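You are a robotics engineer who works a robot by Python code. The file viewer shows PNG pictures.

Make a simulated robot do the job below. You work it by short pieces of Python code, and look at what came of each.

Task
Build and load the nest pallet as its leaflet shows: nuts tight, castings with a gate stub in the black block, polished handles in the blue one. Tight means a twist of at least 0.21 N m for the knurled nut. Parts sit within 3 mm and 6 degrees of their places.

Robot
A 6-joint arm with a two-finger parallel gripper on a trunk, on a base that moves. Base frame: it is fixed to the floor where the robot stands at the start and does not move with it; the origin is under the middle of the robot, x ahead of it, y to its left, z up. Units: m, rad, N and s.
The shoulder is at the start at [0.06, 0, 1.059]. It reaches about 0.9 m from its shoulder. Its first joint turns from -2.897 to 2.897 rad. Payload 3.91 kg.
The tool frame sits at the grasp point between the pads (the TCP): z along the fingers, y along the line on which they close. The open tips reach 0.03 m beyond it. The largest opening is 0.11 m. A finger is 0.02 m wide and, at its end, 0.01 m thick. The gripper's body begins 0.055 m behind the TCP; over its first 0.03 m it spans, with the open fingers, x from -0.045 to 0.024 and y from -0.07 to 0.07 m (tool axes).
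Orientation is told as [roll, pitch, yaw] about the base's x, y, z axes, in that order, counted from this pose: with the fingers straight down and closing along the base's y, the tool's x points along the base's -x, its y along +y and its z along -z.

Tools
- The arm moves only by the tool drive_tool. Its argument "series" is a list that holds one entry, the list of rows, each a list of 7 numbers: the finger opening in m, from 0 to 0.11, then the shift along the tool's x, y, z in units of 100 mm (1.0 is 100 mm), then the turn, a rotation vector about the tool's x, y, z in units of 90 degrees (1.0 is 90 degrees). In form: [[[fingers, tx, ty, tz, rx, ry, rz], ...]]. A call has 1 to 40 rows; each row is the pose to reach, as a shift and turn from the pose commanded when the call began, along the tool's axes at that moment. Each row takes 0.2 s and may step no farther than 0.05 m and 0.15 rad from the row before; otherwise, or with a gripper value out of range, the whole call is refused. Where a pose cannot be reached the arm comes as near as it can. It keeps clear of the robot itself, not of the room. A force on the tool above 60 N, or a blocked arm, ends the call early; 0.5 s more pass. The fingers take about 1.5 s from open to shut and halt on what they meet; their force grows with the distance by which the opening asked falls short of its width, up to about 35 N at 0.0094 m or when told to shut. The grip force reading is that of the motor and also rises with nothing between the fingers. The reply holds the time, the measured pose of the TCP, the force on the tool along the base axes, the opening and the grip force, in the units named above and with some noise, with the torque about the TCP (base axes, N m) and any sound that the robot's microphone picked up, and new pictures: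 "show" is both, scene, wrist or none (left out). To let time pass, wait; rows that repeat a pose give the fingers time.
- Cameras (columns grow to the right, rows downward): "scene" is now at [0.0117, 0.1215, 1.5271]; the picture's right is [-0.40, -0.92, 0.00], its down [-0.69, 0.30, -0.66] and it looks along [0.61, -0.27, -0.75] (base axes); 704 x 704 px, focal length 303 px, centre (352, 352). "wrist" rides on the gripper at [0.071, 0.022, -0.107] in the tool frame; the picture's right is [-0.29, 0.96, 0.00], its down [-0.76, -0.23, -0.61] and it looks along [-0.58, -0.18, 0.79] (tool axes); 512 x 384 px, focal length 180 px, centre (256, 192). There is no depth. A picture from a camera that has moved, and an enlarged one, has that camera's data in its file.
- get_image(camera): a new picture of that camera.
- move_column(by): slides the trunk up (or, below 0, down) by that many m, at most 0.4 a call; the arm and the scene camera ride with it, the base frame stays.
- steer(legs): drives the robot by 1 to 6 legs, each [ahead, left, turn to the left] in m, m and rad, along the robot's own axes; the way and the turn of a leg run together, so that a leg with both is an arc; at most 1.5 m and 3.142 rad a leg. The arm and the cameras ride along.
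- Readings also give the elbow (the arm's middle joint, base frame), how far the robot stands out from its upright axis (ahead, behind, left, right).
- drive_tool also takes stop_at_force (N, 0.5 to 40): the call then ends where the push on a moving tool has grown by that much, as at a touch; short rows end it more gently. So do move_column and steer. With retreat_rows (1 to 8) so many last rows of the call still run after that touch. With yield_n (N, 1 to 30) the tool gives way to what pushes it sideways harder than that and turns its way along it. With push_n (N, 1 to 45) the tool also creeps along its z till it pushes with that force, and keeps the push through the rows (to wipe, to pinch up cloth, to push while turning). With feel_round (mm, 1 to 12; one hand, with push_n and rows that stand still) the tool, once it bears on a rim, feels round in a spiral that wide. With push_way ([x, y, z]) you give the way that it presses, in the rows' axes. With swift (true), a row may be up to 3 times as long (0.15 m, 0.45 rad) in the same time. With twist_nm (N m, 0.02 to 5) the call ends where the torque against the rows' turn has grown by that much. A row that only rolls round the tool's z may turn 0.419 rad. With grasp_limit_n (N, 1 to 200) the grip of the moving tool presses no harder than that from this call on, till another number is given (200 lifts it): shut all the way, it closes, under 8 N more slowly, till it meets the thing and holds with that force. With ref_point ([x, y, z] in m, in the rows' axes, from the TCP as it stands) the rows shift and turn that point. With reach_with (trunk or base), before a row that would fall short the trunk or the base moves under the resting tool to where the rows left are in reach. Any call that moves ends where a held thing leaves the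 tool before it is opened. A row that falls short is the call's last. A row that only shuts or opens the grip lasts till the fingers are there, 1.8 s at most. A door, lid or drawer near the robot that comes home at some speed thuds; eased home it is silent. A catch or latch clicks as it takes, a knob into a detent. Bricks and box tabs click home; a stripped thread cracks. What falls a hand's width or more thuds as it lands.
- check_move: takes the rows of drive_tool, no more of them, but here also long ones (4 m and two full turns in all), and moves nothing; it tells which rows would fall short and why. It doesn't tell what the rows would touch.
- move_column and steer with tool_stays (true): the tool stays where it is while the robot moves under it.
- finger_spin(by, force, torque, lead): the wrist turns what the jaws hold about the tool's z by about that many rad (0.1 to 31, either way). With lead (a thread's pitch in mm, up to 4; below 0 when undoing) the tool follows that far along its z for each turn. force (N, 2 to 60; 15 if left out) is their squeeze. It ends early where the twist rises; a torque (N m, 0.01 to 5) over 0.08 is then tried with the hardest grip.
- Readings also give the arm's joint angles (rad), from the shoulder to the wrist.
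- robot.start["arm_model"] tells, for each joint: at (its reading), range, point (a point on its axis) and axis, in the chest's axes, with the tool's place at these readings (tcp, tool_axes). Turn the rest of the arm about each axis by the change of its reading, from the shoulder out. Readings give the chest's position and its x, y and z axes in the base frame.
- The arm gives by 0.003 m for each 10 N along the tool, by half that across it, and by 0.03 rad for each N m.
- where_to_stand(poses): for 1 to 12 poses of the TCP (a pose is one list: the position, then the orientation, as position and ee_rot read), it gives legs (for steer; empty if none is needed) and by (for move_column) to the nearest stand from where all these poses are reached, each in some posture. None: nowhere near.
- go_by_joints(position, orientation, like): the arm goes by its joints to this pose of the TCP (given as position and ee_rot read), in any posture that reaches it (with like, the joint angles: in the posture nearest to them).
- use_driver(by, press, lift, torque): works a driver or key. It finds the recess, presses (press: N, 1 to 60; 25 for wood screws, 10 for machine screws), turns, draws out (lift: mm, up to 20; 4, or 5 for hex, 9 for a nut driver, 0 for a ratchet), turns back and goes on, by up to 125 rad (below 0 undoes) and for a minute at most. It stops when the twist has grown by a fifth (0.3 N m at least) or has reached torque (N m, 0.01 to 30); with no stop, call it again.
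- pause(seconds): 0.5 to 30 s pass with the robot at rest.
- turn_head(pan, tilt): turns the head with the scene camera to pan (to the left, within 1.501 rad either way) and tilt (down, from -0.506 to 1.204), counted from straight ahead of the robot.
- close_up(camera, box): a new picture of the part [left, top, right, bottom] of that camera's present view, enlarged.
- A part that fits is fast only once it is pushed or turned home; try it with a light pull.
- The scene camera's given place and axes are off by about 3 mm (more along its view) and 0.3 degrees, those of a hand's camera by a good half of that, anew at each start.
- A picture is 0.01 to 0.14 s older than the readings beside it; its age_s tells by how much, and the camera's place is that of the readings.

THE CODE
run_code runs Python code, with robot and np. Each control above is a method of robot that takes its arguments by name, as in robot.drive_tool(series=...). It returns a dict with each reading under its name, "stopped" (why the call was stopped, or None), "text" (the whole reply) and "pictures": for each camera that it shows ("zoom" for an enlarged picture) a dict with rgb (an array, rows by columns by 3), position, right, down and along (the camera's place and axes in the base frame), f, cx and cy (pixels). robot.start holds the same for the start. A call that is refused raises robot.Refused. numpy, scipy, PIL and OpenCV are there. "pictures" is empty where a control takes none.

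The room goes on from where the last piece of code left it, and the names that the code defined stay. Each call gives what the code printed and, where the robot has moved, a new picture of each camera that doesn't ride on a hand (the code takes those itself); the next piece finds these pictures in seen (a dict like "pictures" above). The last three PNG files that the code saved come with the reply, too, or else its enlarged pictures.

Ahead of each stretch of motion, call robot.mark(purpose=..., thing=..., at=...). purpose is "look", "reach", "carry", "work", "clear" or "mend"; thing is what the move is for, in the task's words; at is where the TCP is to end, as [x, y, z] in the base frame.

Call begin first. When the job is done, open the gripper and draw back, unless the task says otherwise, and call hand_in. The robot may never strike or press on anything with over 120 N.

Request:
begin()

```text
The code runs in /workdir/runs/start0.
time_s: 0.0
position: [0.1965, -0.2658, 1.1815]
ee_rot: [0.001, 0.001, 0.0]
ft_force: [-0.7, 0.5, -0.2]
torque: [0.0, 0.03, 0.0]
grip_width: 0.1098
gripper_force: 0.0
joint angles: [1.096, -0.021, 0.0, 1.609, 0.0, 1.552, -1.096]
elbow: [0.0415, 0.0332, 1.4185]
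trunk travel left (down, up): [-0.499, 0.091]
robot x, y, heading: [0.0009, 0.0015, 0.001]
stands out: [0.296, 0.296, 0.296, 0.335]
chest position: [0.0009, 0.0001, 1.0595]
chest axes: [[1.0, 0.0, 0.0001], [0.0, 1.0, -0.0001], [-0.0001, 0.0001, 1.0]]
head pan, tilt: [-0.412, 0.846]
at 0 s; pictures: scene
```

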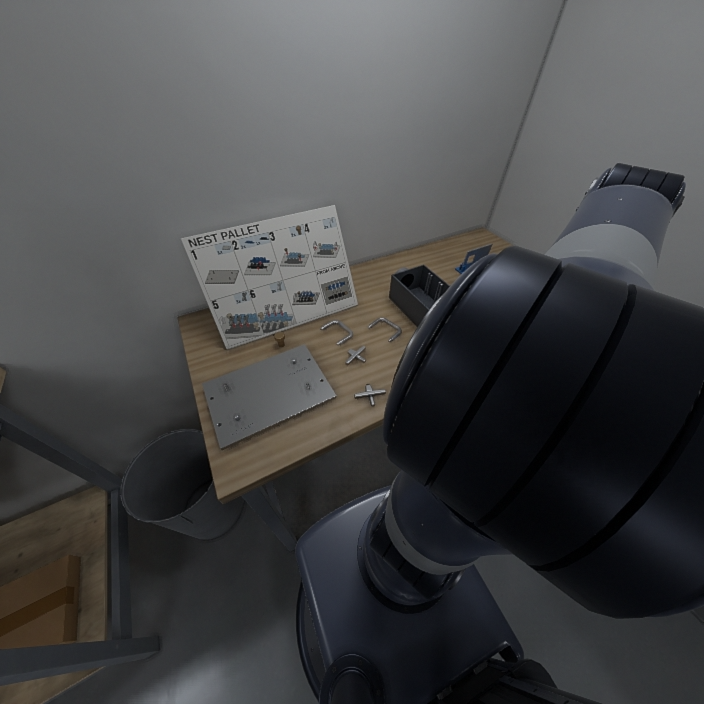

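```python
from PIL import Image
import cv2, json
print({k:v for k,v in robot.start.items() if k not in('pictures','text')})
def save(p,name,scale=1):
    im=Image.fromarray(np.asarray(p['rgb']).astype(np.uint8))
    if scale!=1: im=im.resize((int(im.width*scale),int(im.height*scale)),Image.LANCZOS)
    im.save(name)
z=robot.close_up(camera='scene',box=[175,190,365,360]); print(z['text']); save(z['pictures']['zoom'],'leaf.png')
w=robot.get_image(camera='wrist'); print(w['text']); save(w['pictures']['wrist'],'w.png',2)
print({k:v for k,v in z['pictures']['zoom'].items() if k!='rgb'}, z['pictures']['zoom']['rgb'].shape)
```

```text
{'stopped': None, 'time_s': 0.0, 'position': [0.1965, -0.2658, 1.1815], 'ee_rot': [0.001, 0.001, 0.0], 'ft_force': [-0.7, 0.5, -0.2], 'torque': [0.0, 0.03, 0.0], 'grip_width': 0.1098, 'gripper_force': 0.0, 'joint angles': [1.096, -0.021, 0.0, 1.609, 0.0, 1.552, -1.096], 'elbow': [0.0415, 0.0332, 1.4185], 'trunk travel left (down, up)': [-0.499, 0.091], 'robot x, y, heading': [0.0009, 0.0015, 0.001], 'stands out': [0.296, 0.296, 0.296, 0.335], 'chest position': [0.0009, 0.0001, 1.0595], 'chest axes': [[1.0, 0.0, 0.0001], [0.0, 1.0, -0.0001], [-0.0001, 0.0001, 1.0]], 'head pan, tilt': [-0.412, 0.846], 'arm_model': {'at': [1.09642, -0.02025, 0.0, 1.60937, 0.0, 1.55247, -1.09642], 'range': [[-2.86234, 2.86234], [-1.46608, 2.05949], [0.0, 0.0], [0.03491, 2.6529], [-2.86234, 2.86234], [-2.00713, 2.00713], [-3.00197, 3.00197]], 'point': [[0.0601, -0.0001, -0.1655], [0.0601, -0.0001, 0.0002], [0.0591, 0.0018, 0.1093], [0.0431, 0.0331, 0.3635], [0.0919, -0.0621, 0.3315], [0.1963, -0.2653, 0.3273], [0.1963, -0.2653, 0.2573]], 'axis': [[-0.0001, 0.0001, -1.0], [0.8896, 0.4568, 0.0], [0.0, 0.0, 0.0], [0.8896, 0.4568, 0.0], [0.4567, -0.8894, -0.0185], [0.8896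, 0.4568, -0.0001], [-0.0002, 0.0, -1.0]], 'slides': [False, False, False, False, False, False, False], 'tcp': [0.1962, -0.2653, 0.1223], 'tool_axes': [[-1.0, 0.0001, 0.0002], [0.0001, 1.0, 0.0], [-0.0002, 0.0, -1.0]]}}
3.71 times; it has an f, cx and cy of its own
taken
{'position': array([0.0117, 0.1215, 1.5271]), 'right': array([-0.4008, -0.9162,  0.    ]), 'down': array([-0.6859,  0.3   , -0.663 ]), 'along': array([ 0.6074, -0.2657, -0.7487]), 'f': 1123.9, 'cx': 655.8, 'cy': 637.3, 'age_s': 0.031} (704, 704, 3)
at 0 s; pictures: leaf.png, w.png
```

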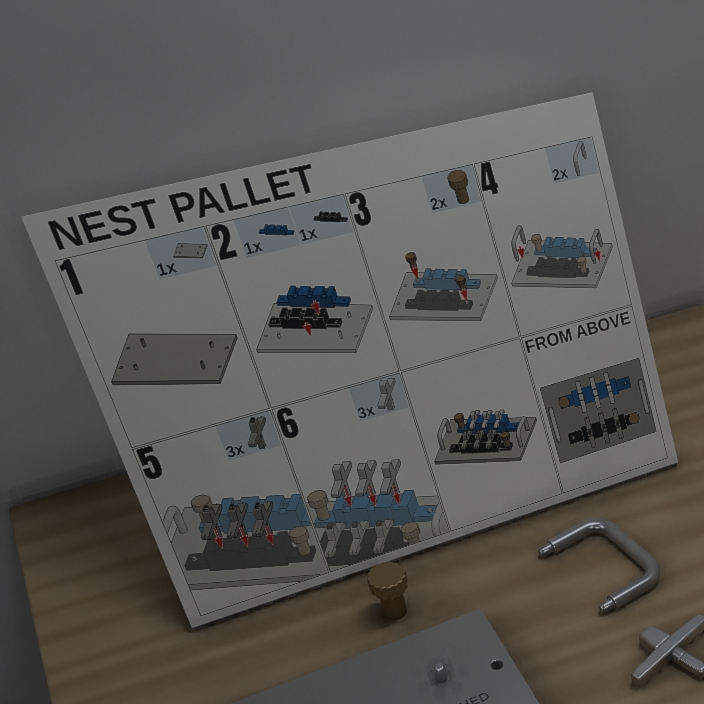

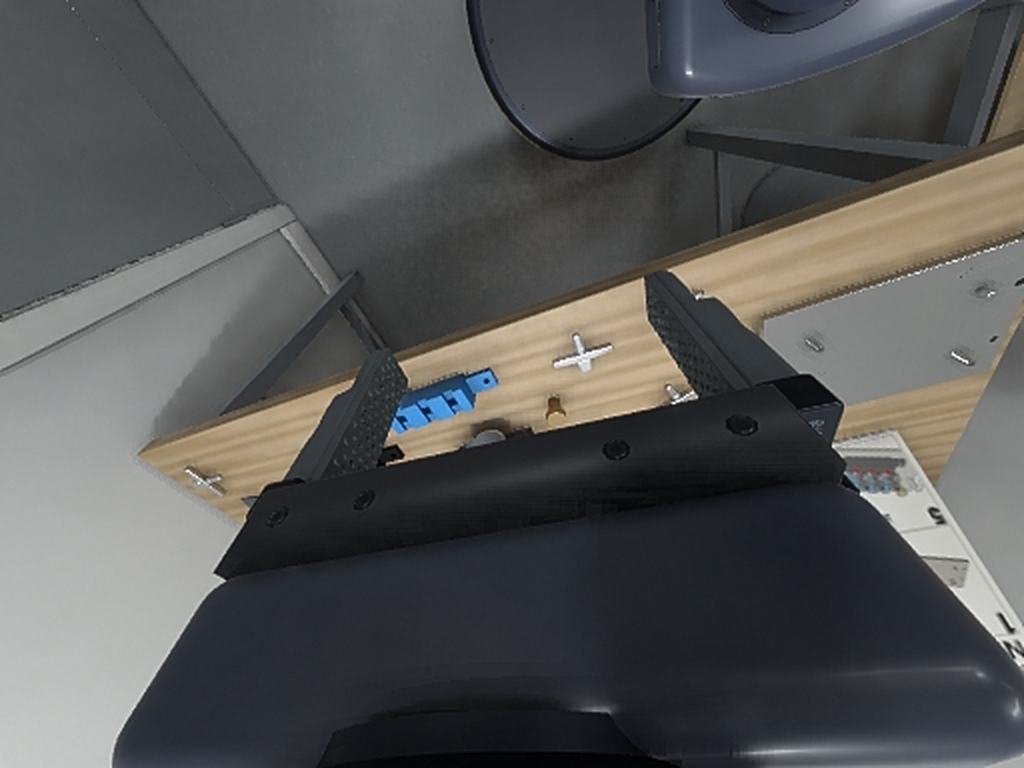

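```python
def zoom(cam,box,name,gain=None,out=None):
    z=robot.close_up(camera=cam,box=box); p=z['pictures']['zoom']
    a=np.asarray(p['rgb']).astype(float)
    if gain is None:
        hi=np.percentile(a,99.5); gain=min(3.0,240/hi)
    im=Image.fromarray(np.clip(a*gain,0,255).astype(np.uint8))
    if out: im=im.resize((out,int(out*im.height/im.width)),Image.LANCZOS)
    im.save(name); return p
p=zoom('scene',[190,225,285,300],'a.png',out=1100)
p=zoom('scene',[260,215,355,290],'b.png',out=1100)
p=zoom('scene',[210,280,305,355],'c.png',out=1100)
```

```text
at 0 s; pictures: a.png, b.png, c.png
```

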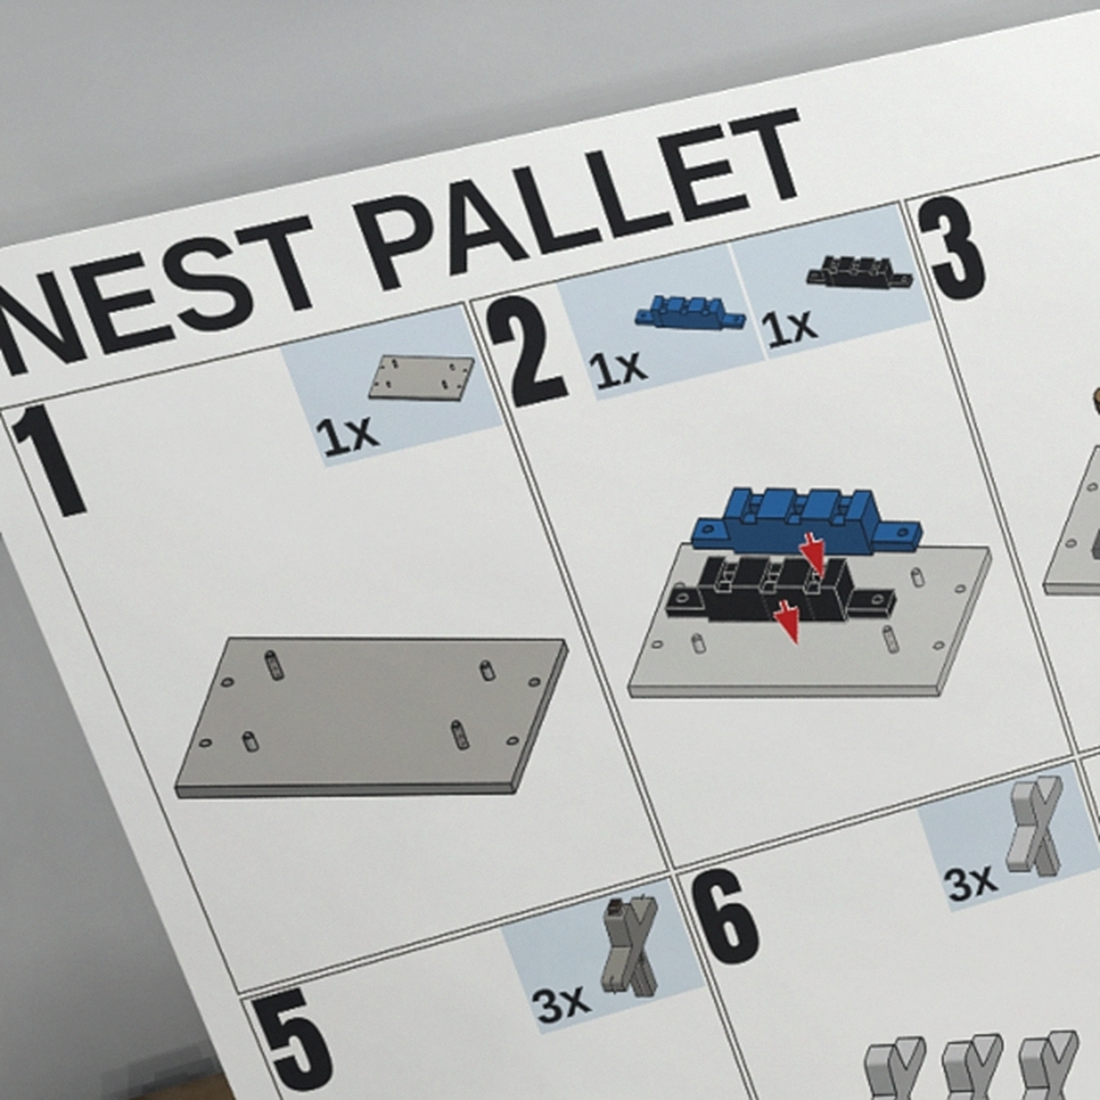

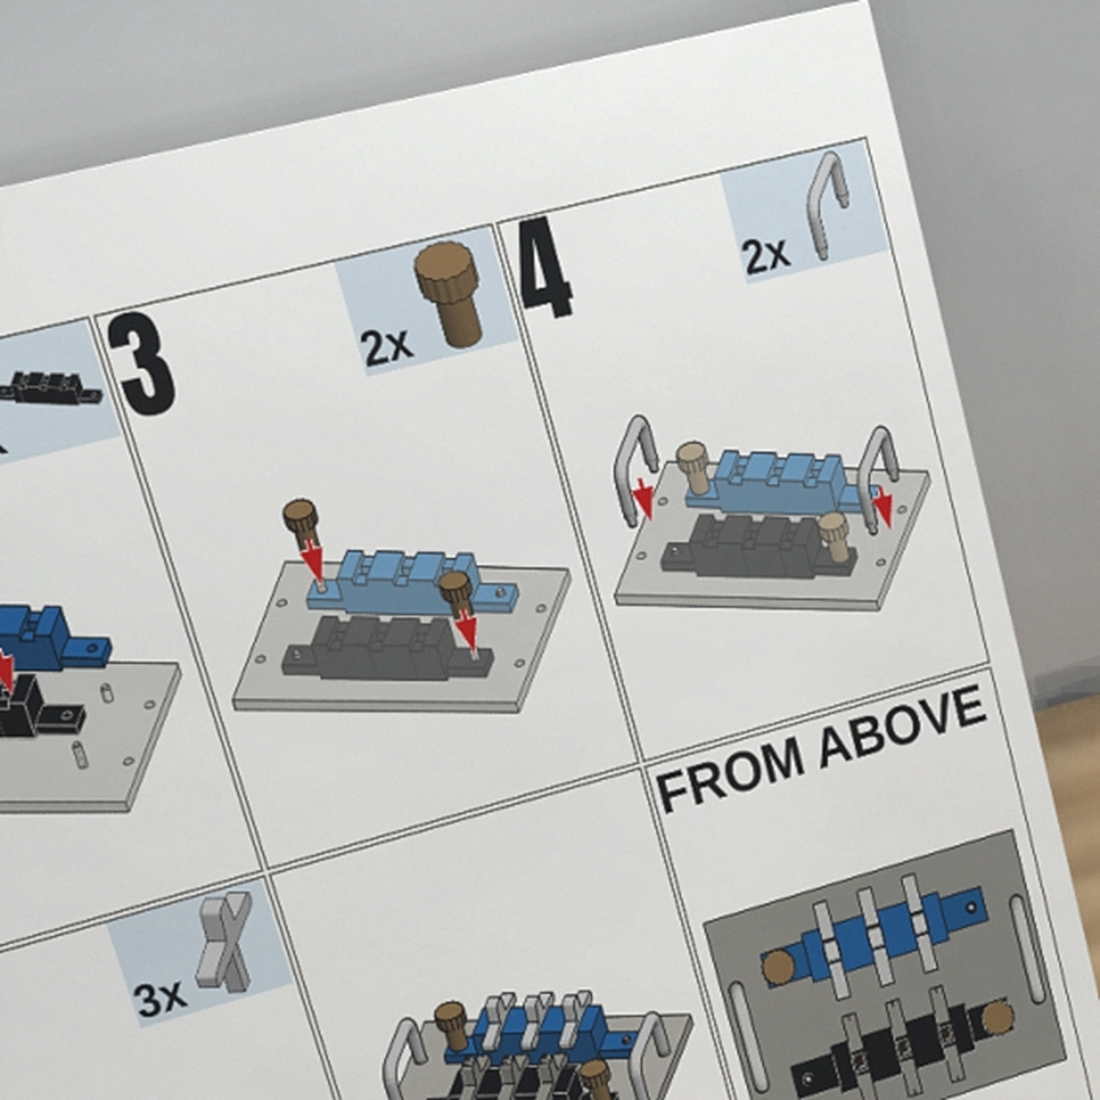

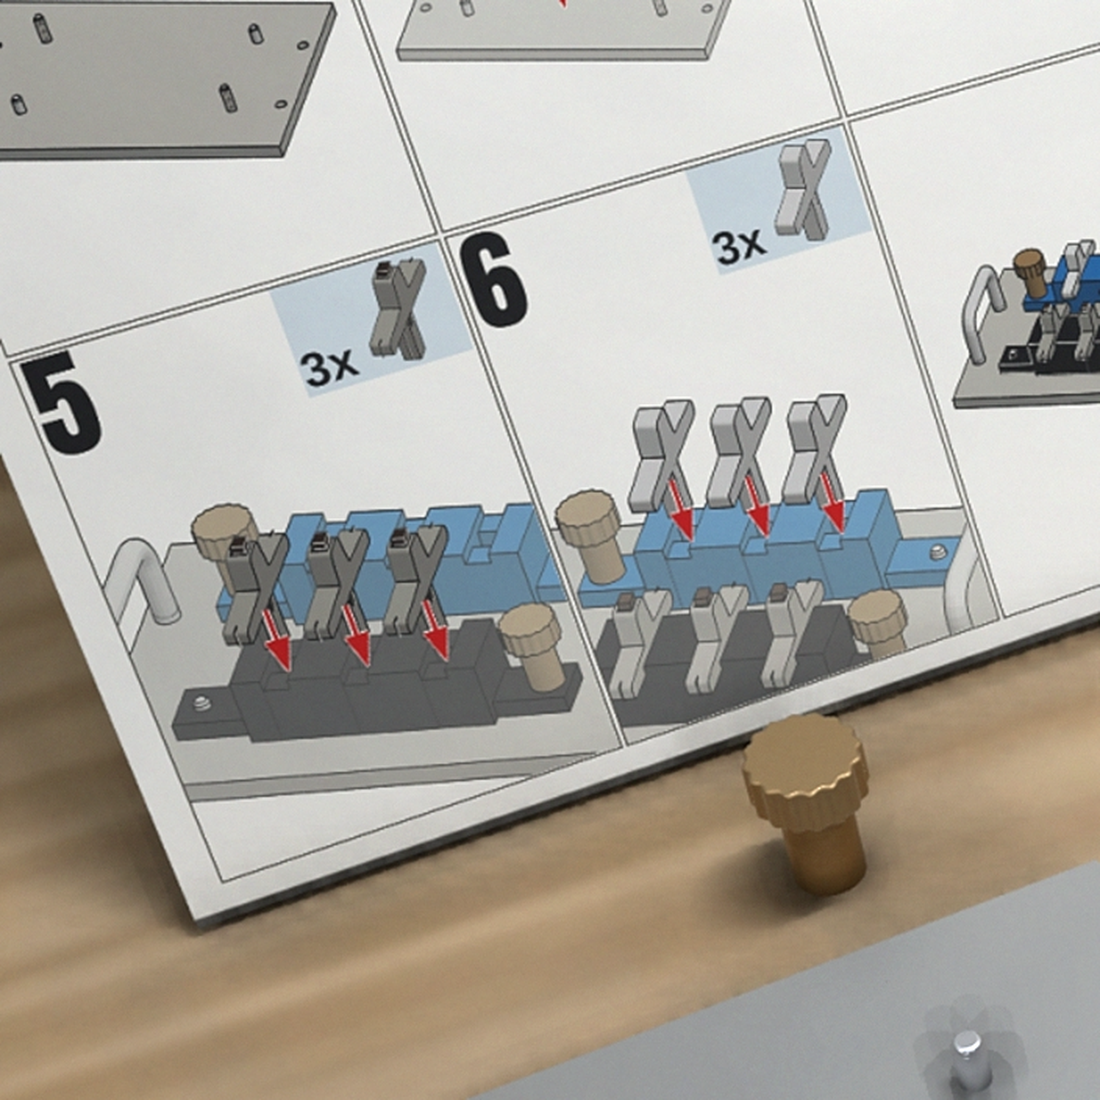

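```python
p=zoom('scene',[285,262,365,322],'a.png',out=1100)
p=zoom('scene',[195,330,345,460],'b.png',out=1100)
p=zoom('scene',[310,235,500,425],'c.png',out=1100)
```

```text
at 0 s; pictures: a.png, b.png, c.png
```

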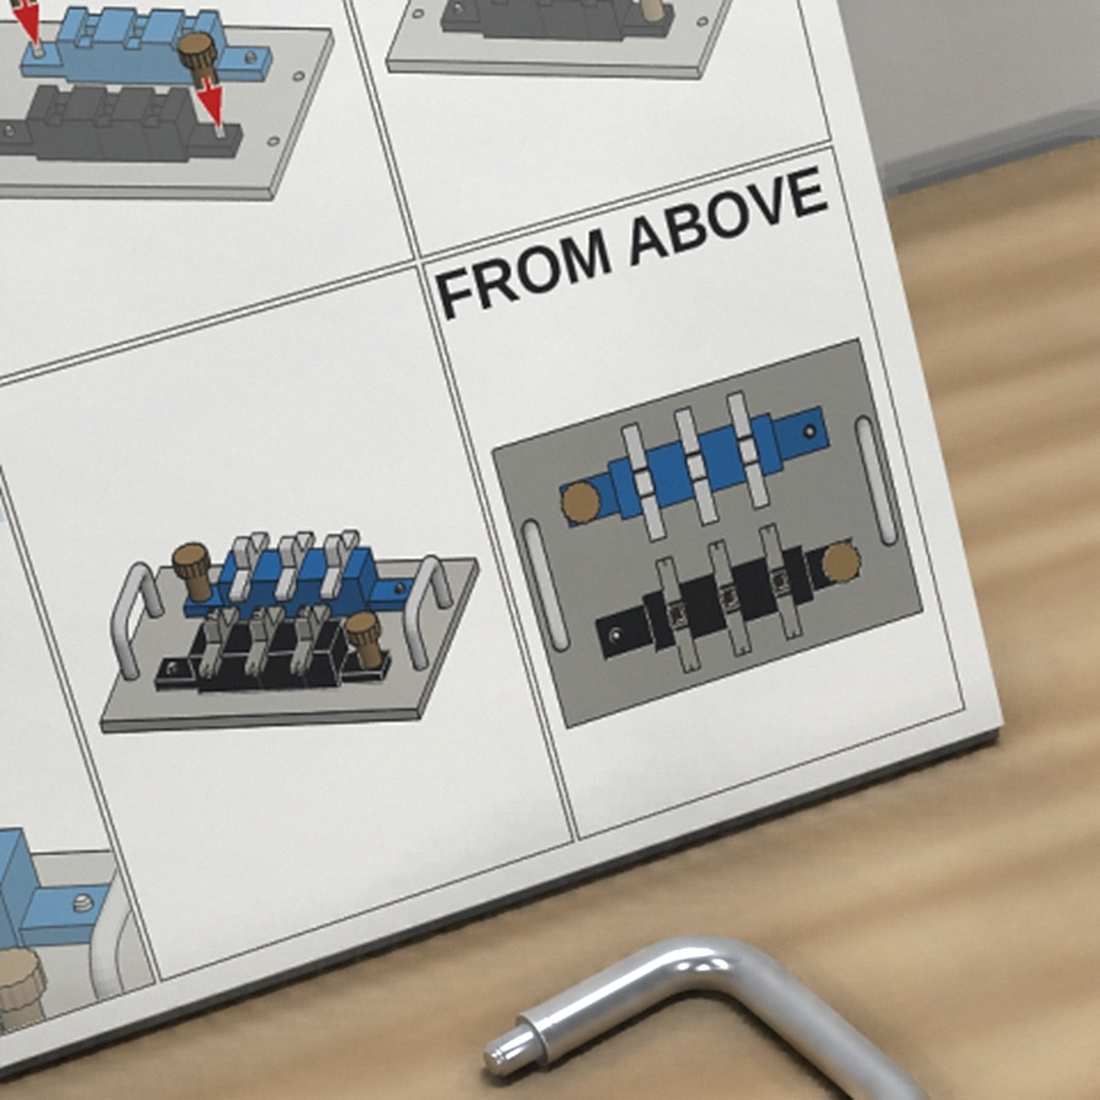

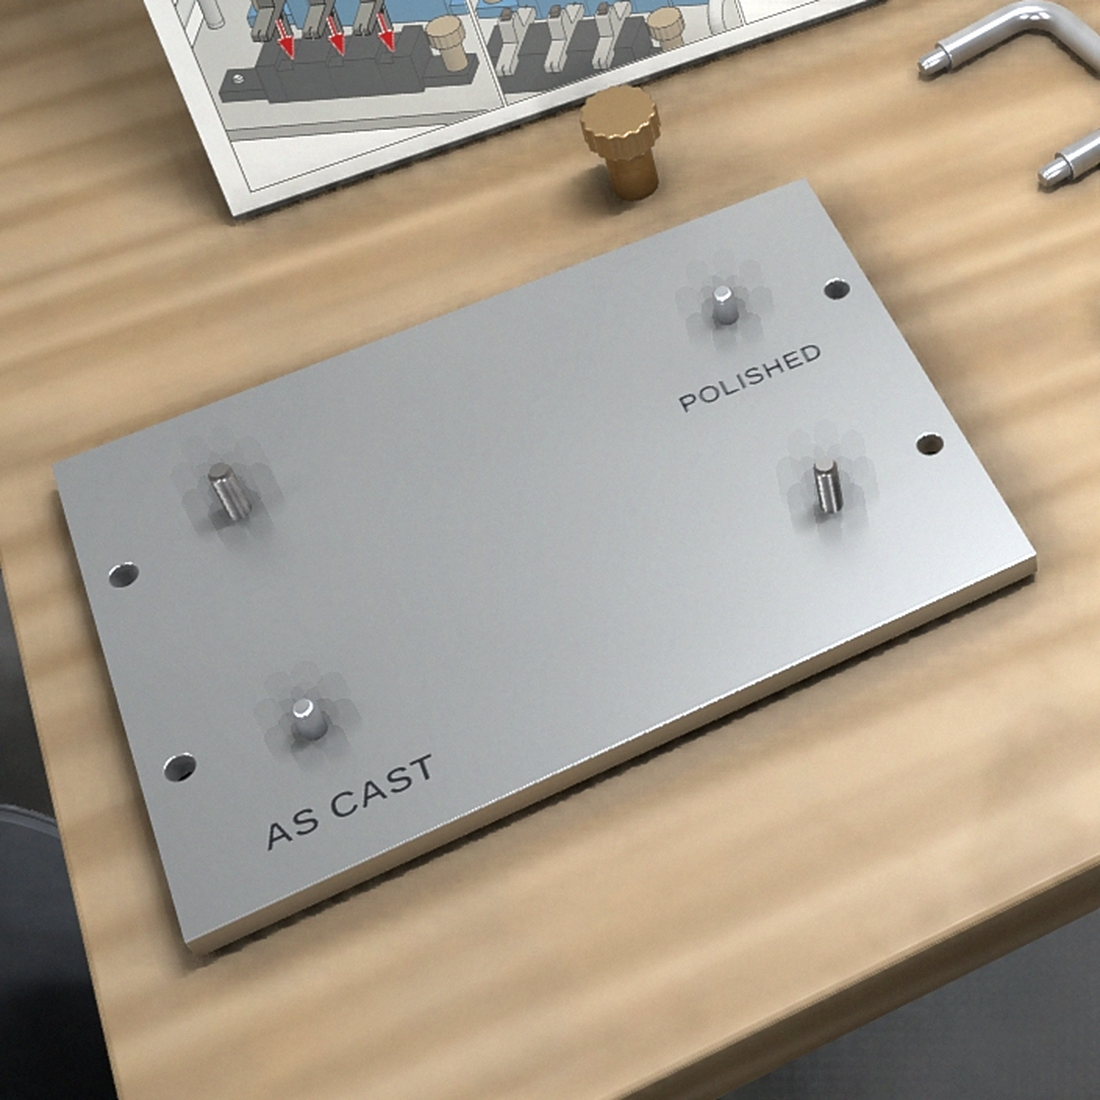

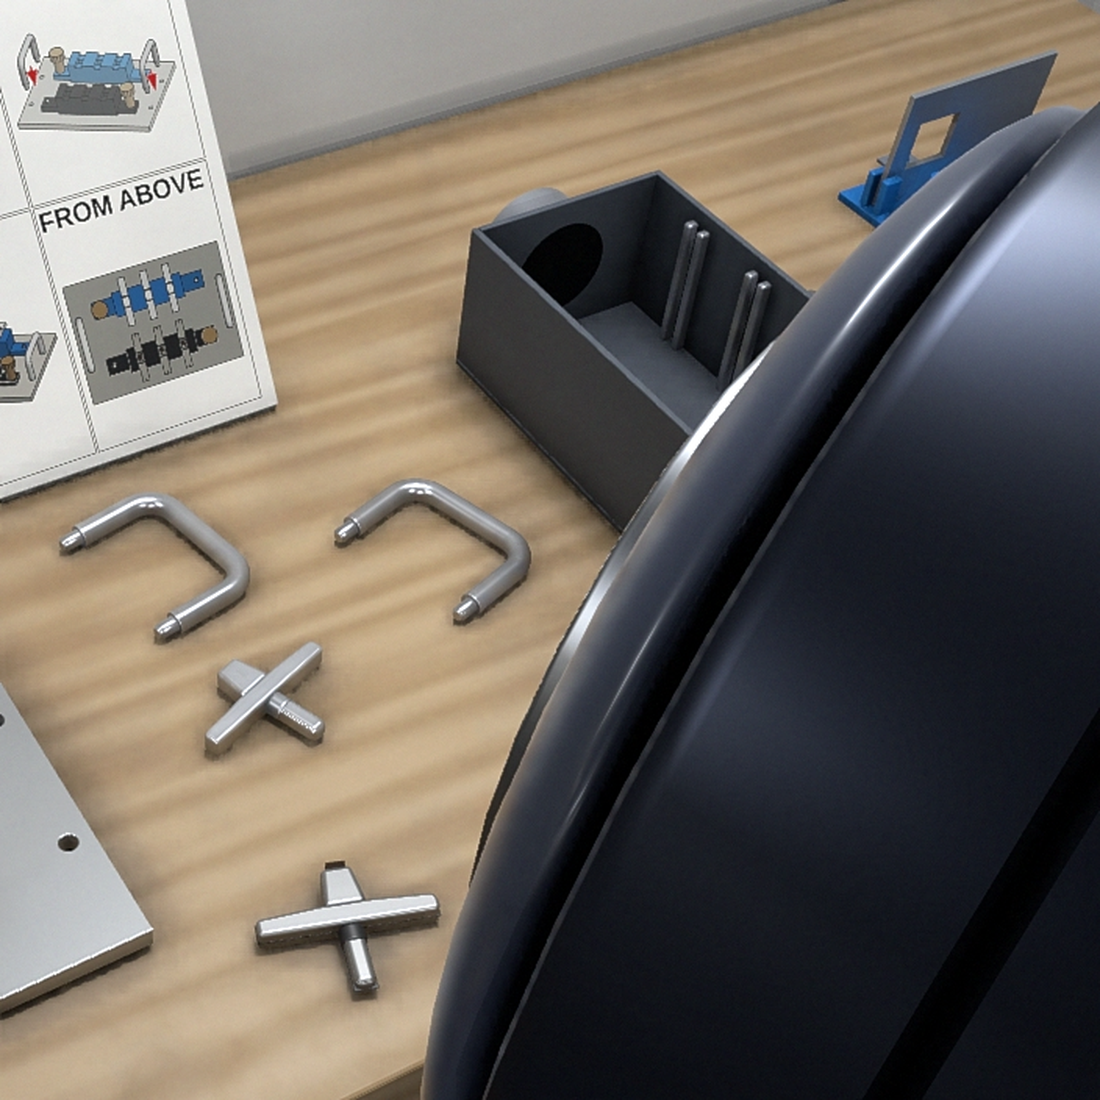

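```python
S0=robot.get_image(camera='scene')['pictures']['scene']
W0=robot.get_image(camera='wrist')['pictures']['wrist']
def meta(p): return {k:v for k,v in p.items() if k!='rgb'}
pa=zoom('wrist',[370,100,512,220],'a.png',out=1100); print(meta(pa),pa['rgb'].shape)
pb=zoom('wrist',[180,140,370,250],'b.png',out=1100); print(meta(pb),pb['rgb'].shape)
pc=zoom('wrist',[60,170,220,280],'c.png',out=1100); print(meta(pc),pc['rgb'].shape)
ps=robot.close_up(camera='scene',box=[195,330,345,460])['pictures']['zoom']; print(meta(ps),ps['rgb'].shape)
```

```text
{'position': array([ 0.1254, -0.2423,  1.2898]), 'right': array([ 0.2902,  0.9569, -0.0021]), 'down': array([ 0.7602, -0.2291,  0.6079]), 'along': array([ 0.5813, -0.1781, -0.794 ]), 'f': 576.2, 'cx': -307.2, 'cy': 294.4, 'age_s': 0.029} (384, 512, 3)
{'position': array([ 0.1254, -0.2423,  1.2898]), 'right': array([ 0.2902,  0.9569, -0.0021]), 'down': array([ 0.7602, -0.2291,  0.6079]), 'along': array([ 0.5813, -0.1781, -0.794 ]), 'f': 485.3, 'cx': 204.8, 'cy': 183.9, 'age_s': 0.029} (384, 512, 3)
{'position': array([ 0.1254, -0.2423,  1.2898]), 'right': array([ 0.2902,  0.9569, -0.0021]), 'down': array([ 0.7602, -0.2291,  0.6079]), 'along': array([ 0.5813, -0.1781, -0.794 ]), 'f': 576.2, 'cx': 627.2, 'cy': 86.4, 'age_s': 0.029} (384, 512, 3)
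{'position': array([0.0117, 0.1215, 1.5271]), 'right': array([-0.4008, -0.9162,  0.    ]), 'down': array([-0.6859,  0.3   , -0.663 ]), 'along': array([ 0.6074, -0.2657, -0.7487]), 'f': 1423.6, 'cx': 736.9, 'cy': 150.2, 'age_s': 0.031} (704, 704, 3)
at 0 s; pictures: a.png, b.png, c.png
```

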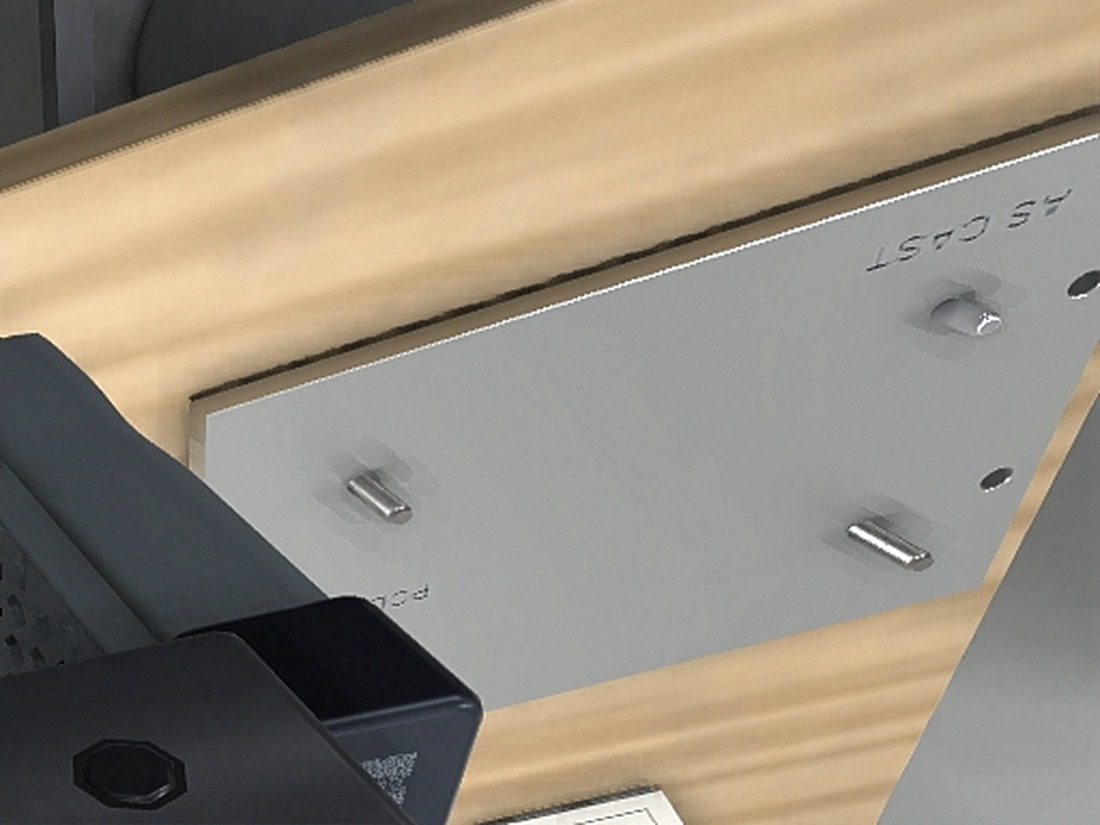

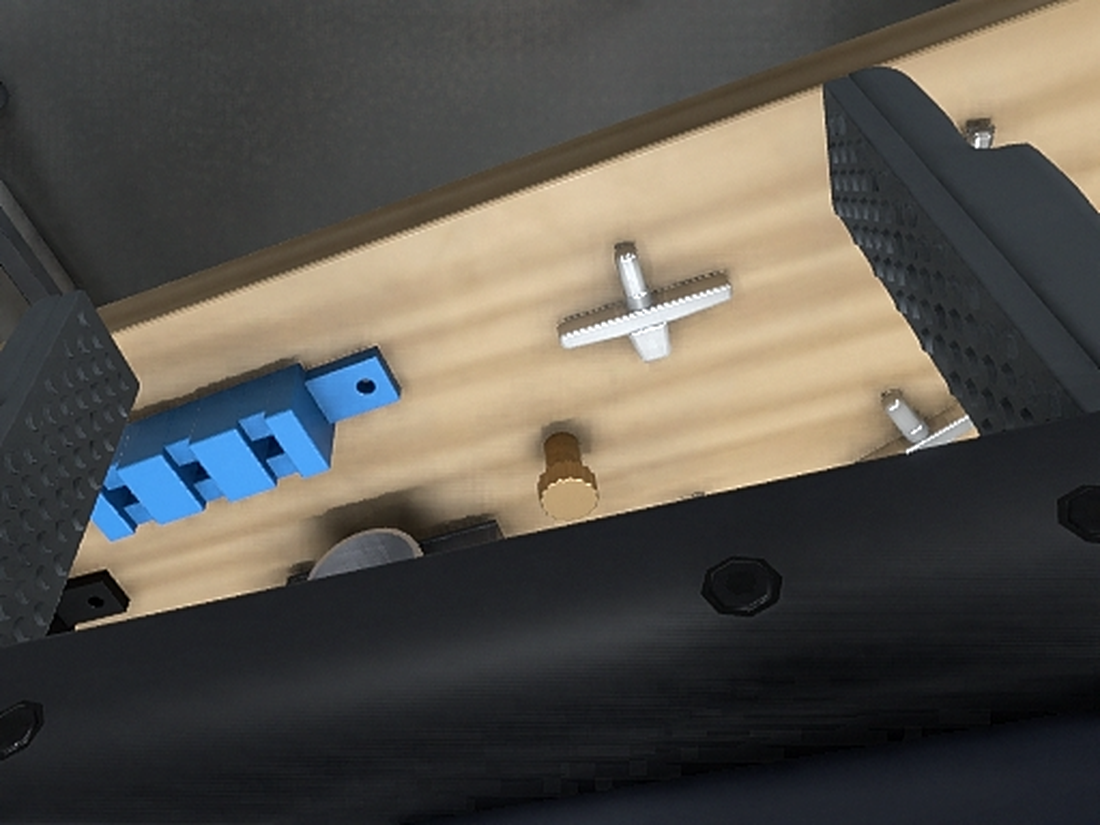

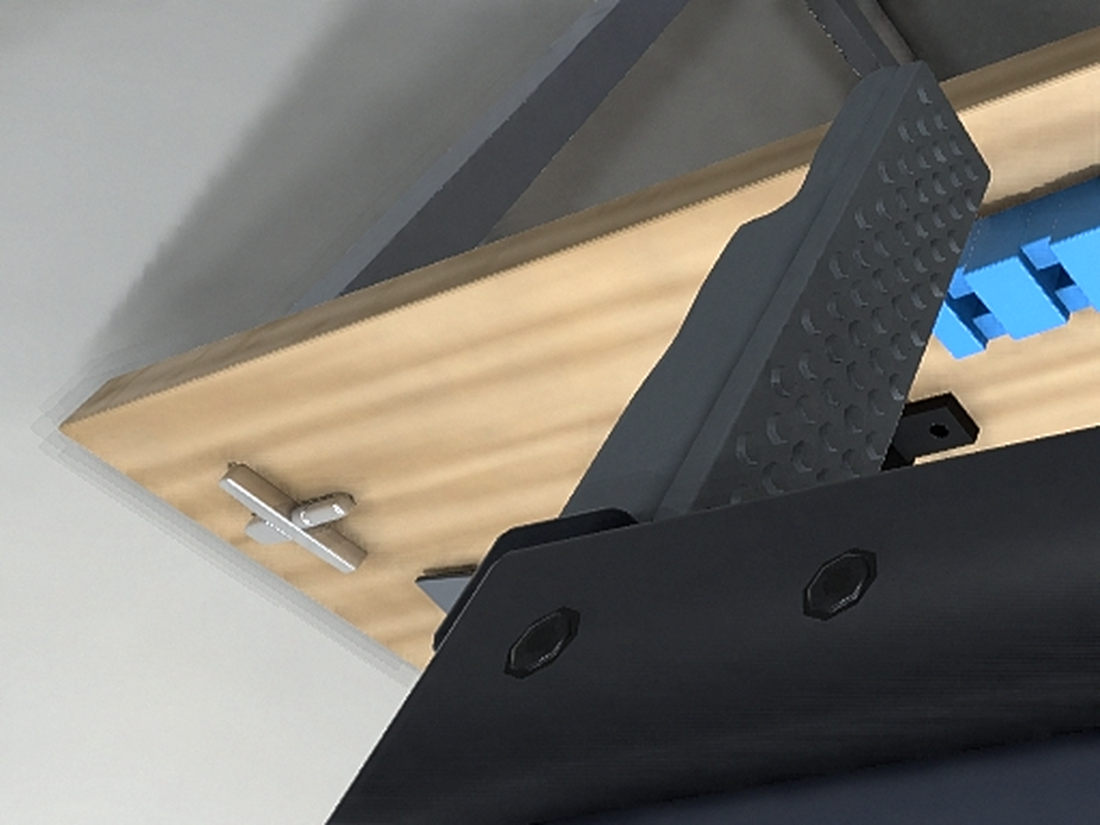

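```python
from scipy.spatial.transform import Rotation as Rot
def ray(p,u,v,s=1.0):
    u=u/s; v=v/s
    d=np.array(p['along'])+np.array(p['right'])*(u-p['cx'])/p['f']+np.array(p['down'])*(v-p['cy'])/p['f']
    return np.array(p['position'],float), d/np.linalg.norm(d)
def tri(rays):
    A=np.zeros((3,3));b=np.zeros(3)
    for o,d in rays:
        M=np.eye(3)-np.outer(d,d);A+=M;b+=M@o
    x=np.linalg.solve(A,b)
    return x,[round(float(np.linalg.norm(np.cross(x-o,d)))*1000,2) for o,d in rays]
def onz(r,z):
    o,d=r; return o+d*(z-o[2])/d[2]
def proj(p,X,s=1.0):
    v=np.asarray(X)-np.array(p['position']); z=v@np.array(p['along'])
    return np.stack([(v@np.array(p['right'])/z*p['f']+p['cx'])*s,(v@np.array(p['down'])/z*p['f']+p['cy'])*s],-1)
np.set_printoptions(precision=4,suppress=True,linewidth=150)
sS=1100/704; sW=1100/512
for n,a,b in [('holeFL',(123,574),(996,478)),('holeNL',(180,767),(1085,284)),('cornerNR',(1036,553),(207,415)),('studFL top',(220,470),(924,563)),('studNR top',(825,465),(402,515)),('pinNL top',(303,706),(989,325))]:
    print(n,tri([ray(ps,*a,sS),ray(pa,*b,sW)]))
```

```text
holeFL (array([0.5252, 0.2737, 0.8918]), [0.67, 0.67])
holeNL (array([0.4448, 0.266 , 0.8915]), [0.0, 0.0])
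cornerNR (array([ 0.4092, -0.0098,  0.8955]), [0.55, 0.55])
studFL top (array([0.5343, 0.233 , 0.9173]), [0.58, 0.58])
studNR top (array([0.4551, 0.0469, 0.9184]), [0.13, 0.13])
pinNL top (array([0.4407, 0.2243, 0.9065]), [0.18, 0.18])
at 0 s; pictures: none, as the robot has not moved
```

```python
zt=0.883
for n,uv in [('table NL',(219,499)),('table FL',(178,317)),('table FR',(487,226)),('table near mid',(383,422)),('leaflet BL',(227,349)),('leaflet BR',(357,305)),('nut1',(280,346)),('U1',(338,330)),('U2',(386,328)),('hA',(356,355)),('hB',(370,394)),('box corner',(389,297)),('blue stand',(457,270))]:
    print(n,onz(ray(S0,*uv),zt))
for n,uv in [('table NR',(62,428)),('hX',(295,520)),('blackhole',(940,430))]:
    print(n,onz(ray(pc,*uv,sW),zt+0.005))
for n,uv in [('blue hole',(366,386)),('hC',(643,315)),('nut2 base',(560,440)),('black hole',(96,601)),('near edge',(500,212))]:
    print(n,onz(ray(pb,*uv,sW),zt+0.005))
for n,uv in [('cFL',(54,467)),('cFR',(806,180)),('cNR',(1036,553)),('cNL',(190,943)),('hFL',(123,574)),('hNL',(180,767)),('hFR',(836,289)),('hNR',(930,444))]:
    print(n,onz(ray(ps,*uv,sS),0.893))
```

```text
table NL [0.283  0.2909 0.883 ]
table FL [0.8899 0.3374 0.883 ]
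table FR [ 0.9834 -0.9647  0.883 ]
table near mid [ 0.3032 -0.0857  0.883 ]
leaflet BL [0.6881 0.216  0.883 ]
leaflet BR [ 0.7167 -0.2048  0.883 ]
nut1 [0.6388 0.0741 0.883 ]
U1 [ 0.6329 -0.1039  0.883 ]
U2 [ 0.5823 -0.2413  0.883 ]
hA [ 0.5194 -0.1129  0.883 ]
hB [ 0.3861 -0.0919  0.883 ]
box corner [ 0.7116 -0.3211  0.883 ]
blue stand [ 0.7515 -0.6295  0.883 ]
table NR [ 0.3815 -0.9689  0.888 ]
hX [ 0.4708 -0.9164  0.888 ]
blackhole [ 0.5048 -0.5635  0.888 ]
blue hole [ 0.404 -0.365  0.888]
hC [ 0.4022 -0.23    0.888 ]
nut2 base [ 0.4641 -0.283   0.888 ]
black hole [ 0.5048 -0.564   0.888 ]
near edge [ 0.3326 -0.2792  0.888 ]
cFL [0.5803 0.2902 0.893 ]
cFR [0.6061 0.0083 0.893 ]
cNR [ 0.4101 -0.0102  0.893 ]
cNL [0.3831 0.2707 0.893 ]
hFL [0.5251 0.2735 0.893 ]
hNL [0.4438 0.2656 0.893 ]
hFR [0.5485 0.015  0.893 ]
hNR [0.4673 0.0071 0.893 ]
at 0 s; pictures: none, as the robot has not moved
```

```python
def zat(cam,X,half,base=None):
    base=base or robot.get_image(camera=cam)['pictures'][cam]
    u,v=proj(base,X); H,W=base['rgb'].shape[:2]
    hx=half; hy=half*H/W
    box=[max(0,u-hx),max(0,v-hy),min(W,u+hx),min(H,v+hy)]
    return robot.close_up(camera=cam,box=[int(round(b)) for b in box])['pictures']['zoom']
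def norm8(a,gain=None,gamma=1.0):
    a=np.asarray(a).astype(float)
    if gain is None: gain=min(4.0,240/np.percentile(a,99.5))
    return (255*np.clip(a*gain/255,0,1)**gamma).astype(np.uint8)
def mosaic(ims,name,cols=2,size=None):
    ims=[Image.fromarray(i) if isinstance(i,np.ndarray) else i for i in ims]
    if size: ims=[i.resize((size,int(size*i.height/i.width)),Image.LANCZOS) for i in ims]
    w=max(i.width for i in ims);h=max(i.height for i in ims);rows=(len(ims)+cols-1)//cols
    M=Image.new('RGB',(w*cols,h*rows))
    for k,i in enumerate(ims): M.paste(i,((k%cols)*w,(k//cols)*h))
    M.save(name)
Z=[zat('scene',X,14,S0) for X in [(0.534,0.233,0.905),(0.55,0.055,0.90),(0.4407,0.2243,0.90),(0.455,0.047,0.905)]]
for z in Z: print(meta(z))
mosaic([norm8(z['rgb']) for z in Z],'a.png',size=600)
Z2=[zat('scene',X,22,S0) for X in [(0.5194,-0.1129,0.885),(0.386,-0.092,0.885),(0.633,-0.104,0.885),(0.639,0.074,0.90)]]
mosaic([norm8(z['rgb']) for z in Z2],'b.png',size=704)
for z in Z2: print(meta(z))
for uv in [(290,205),(385,350),(340,283)]: print('floor',onz(ray(W0,*uv,2),0))
print('torso',tri([ray(S0,297,543),ray(W0,690,97,2)]))
```

```text
{'position': array([0.0117, 0.1215, 1.5271]), 'right': array([-0.4008, -0.9162,  0.    ]), 'down': array([-0.6859,  0.3   , -0.663 ]), 'along': array([ 0.6074, -0.2657, -0.7487]), 'f': 4853.3, 'cx': 2352.0, 'cy': -208.0, 'age_s': 0.031}
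{'position': array([0.0117, 0.1215, 1.5271]), 'right': array([-0.4008, -0.9162,  0.    ]), 'down': array([-0.6859,  0.3   , -0.663 ]), 'along': array([ 0.6074, -0.2657, -0.7487]), 'f': 4853.3, 'cx': 1280.0, 'cy': 192.0, 'age_s': 0.031}
{'position': array([0.0117, 0.1215, 1.5271]), 'right': array([-0.4008, -0.9162,  0.    ]), 'down': array([-0.6859,  0.3   , -0.663 ]), 'along': array([ 0.6074, -0.2657, -0.7487]), 'f': 4853.3, 'cx': 2192.0, 'cy': -704.0, 'age_s': 0.031}
{'position': array([0.0117, 0.1215, 1.5271]), 'right': array([-0.4008, -0.9162,  0.    ]), 'down': array([-0.6859,  0.3   , -0.663 ]), 'along': array([ 0.6074, -0.2657, -0.7487]), 'f': 4853.3, 'cx': 1056.0, 'cy': -208.0, 'age_s': 0.031}
{'position': array([0.0117, 0.1215, 1.5271]), 'right': array([-0.4008, -0.9162,  0.    ]), 'down': array([-0.6859,  0.3   , -0.663 ]), 'along': array([ 0.6074, -0.2657, -0.7487]), 'f': 4853.3, 'cx': 288.0, 'cy': 304.0, 'age_s': 0.031}
{'position': array([0.0117, 0.1215, 1.5271]), 'right': array([-0.4008, -0.9162,  0.    ]), 'down': array([-0.6859,  0.3   , -0.663 ]), 'along': array([ 0.6074, -0.2657, -0.7487]), 'f': 4853.3, 'cx': 64.0, 'cy': -320.0, 'age_s': 0.031}
{'position': array([0.0117, 0.1215, 1.5271]), 'right': array([-0.4008, -0.9162,  0.    ]), 'down': array([-0.6859,  0.3   , -0.663 ]), 'along': array([ 0.6074, -0.2657, -0.7487]), 'f': 4853.3, 'cx': 576.0, 'cy': 704.0, 'age_s': 0.031}
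{'position': array([0.0117, 0.1215, 1.5271]), 'right': array([-0.4008, -0.9162,  0.    ]), 'down': array([-0.6859,  0.3   , -0.663 ]), 'along': array([ 0.6074, -0.2657, -0.7487]), 'f': 4853.3, 'cx': 1520.0, 'cy': 512.0, 'age_s': 0.031}
floor [ 0.1545 -1.0128  0.    ]
floor [ 0.7429 -0.9911  0.    ]
floor [ 0.4327 -1.0064  0.    ]
torso (array([0.2726, 0.2138, 0.1166]), [41.2, 41.2])
at 0 s; pictures: a.png, b.png
```

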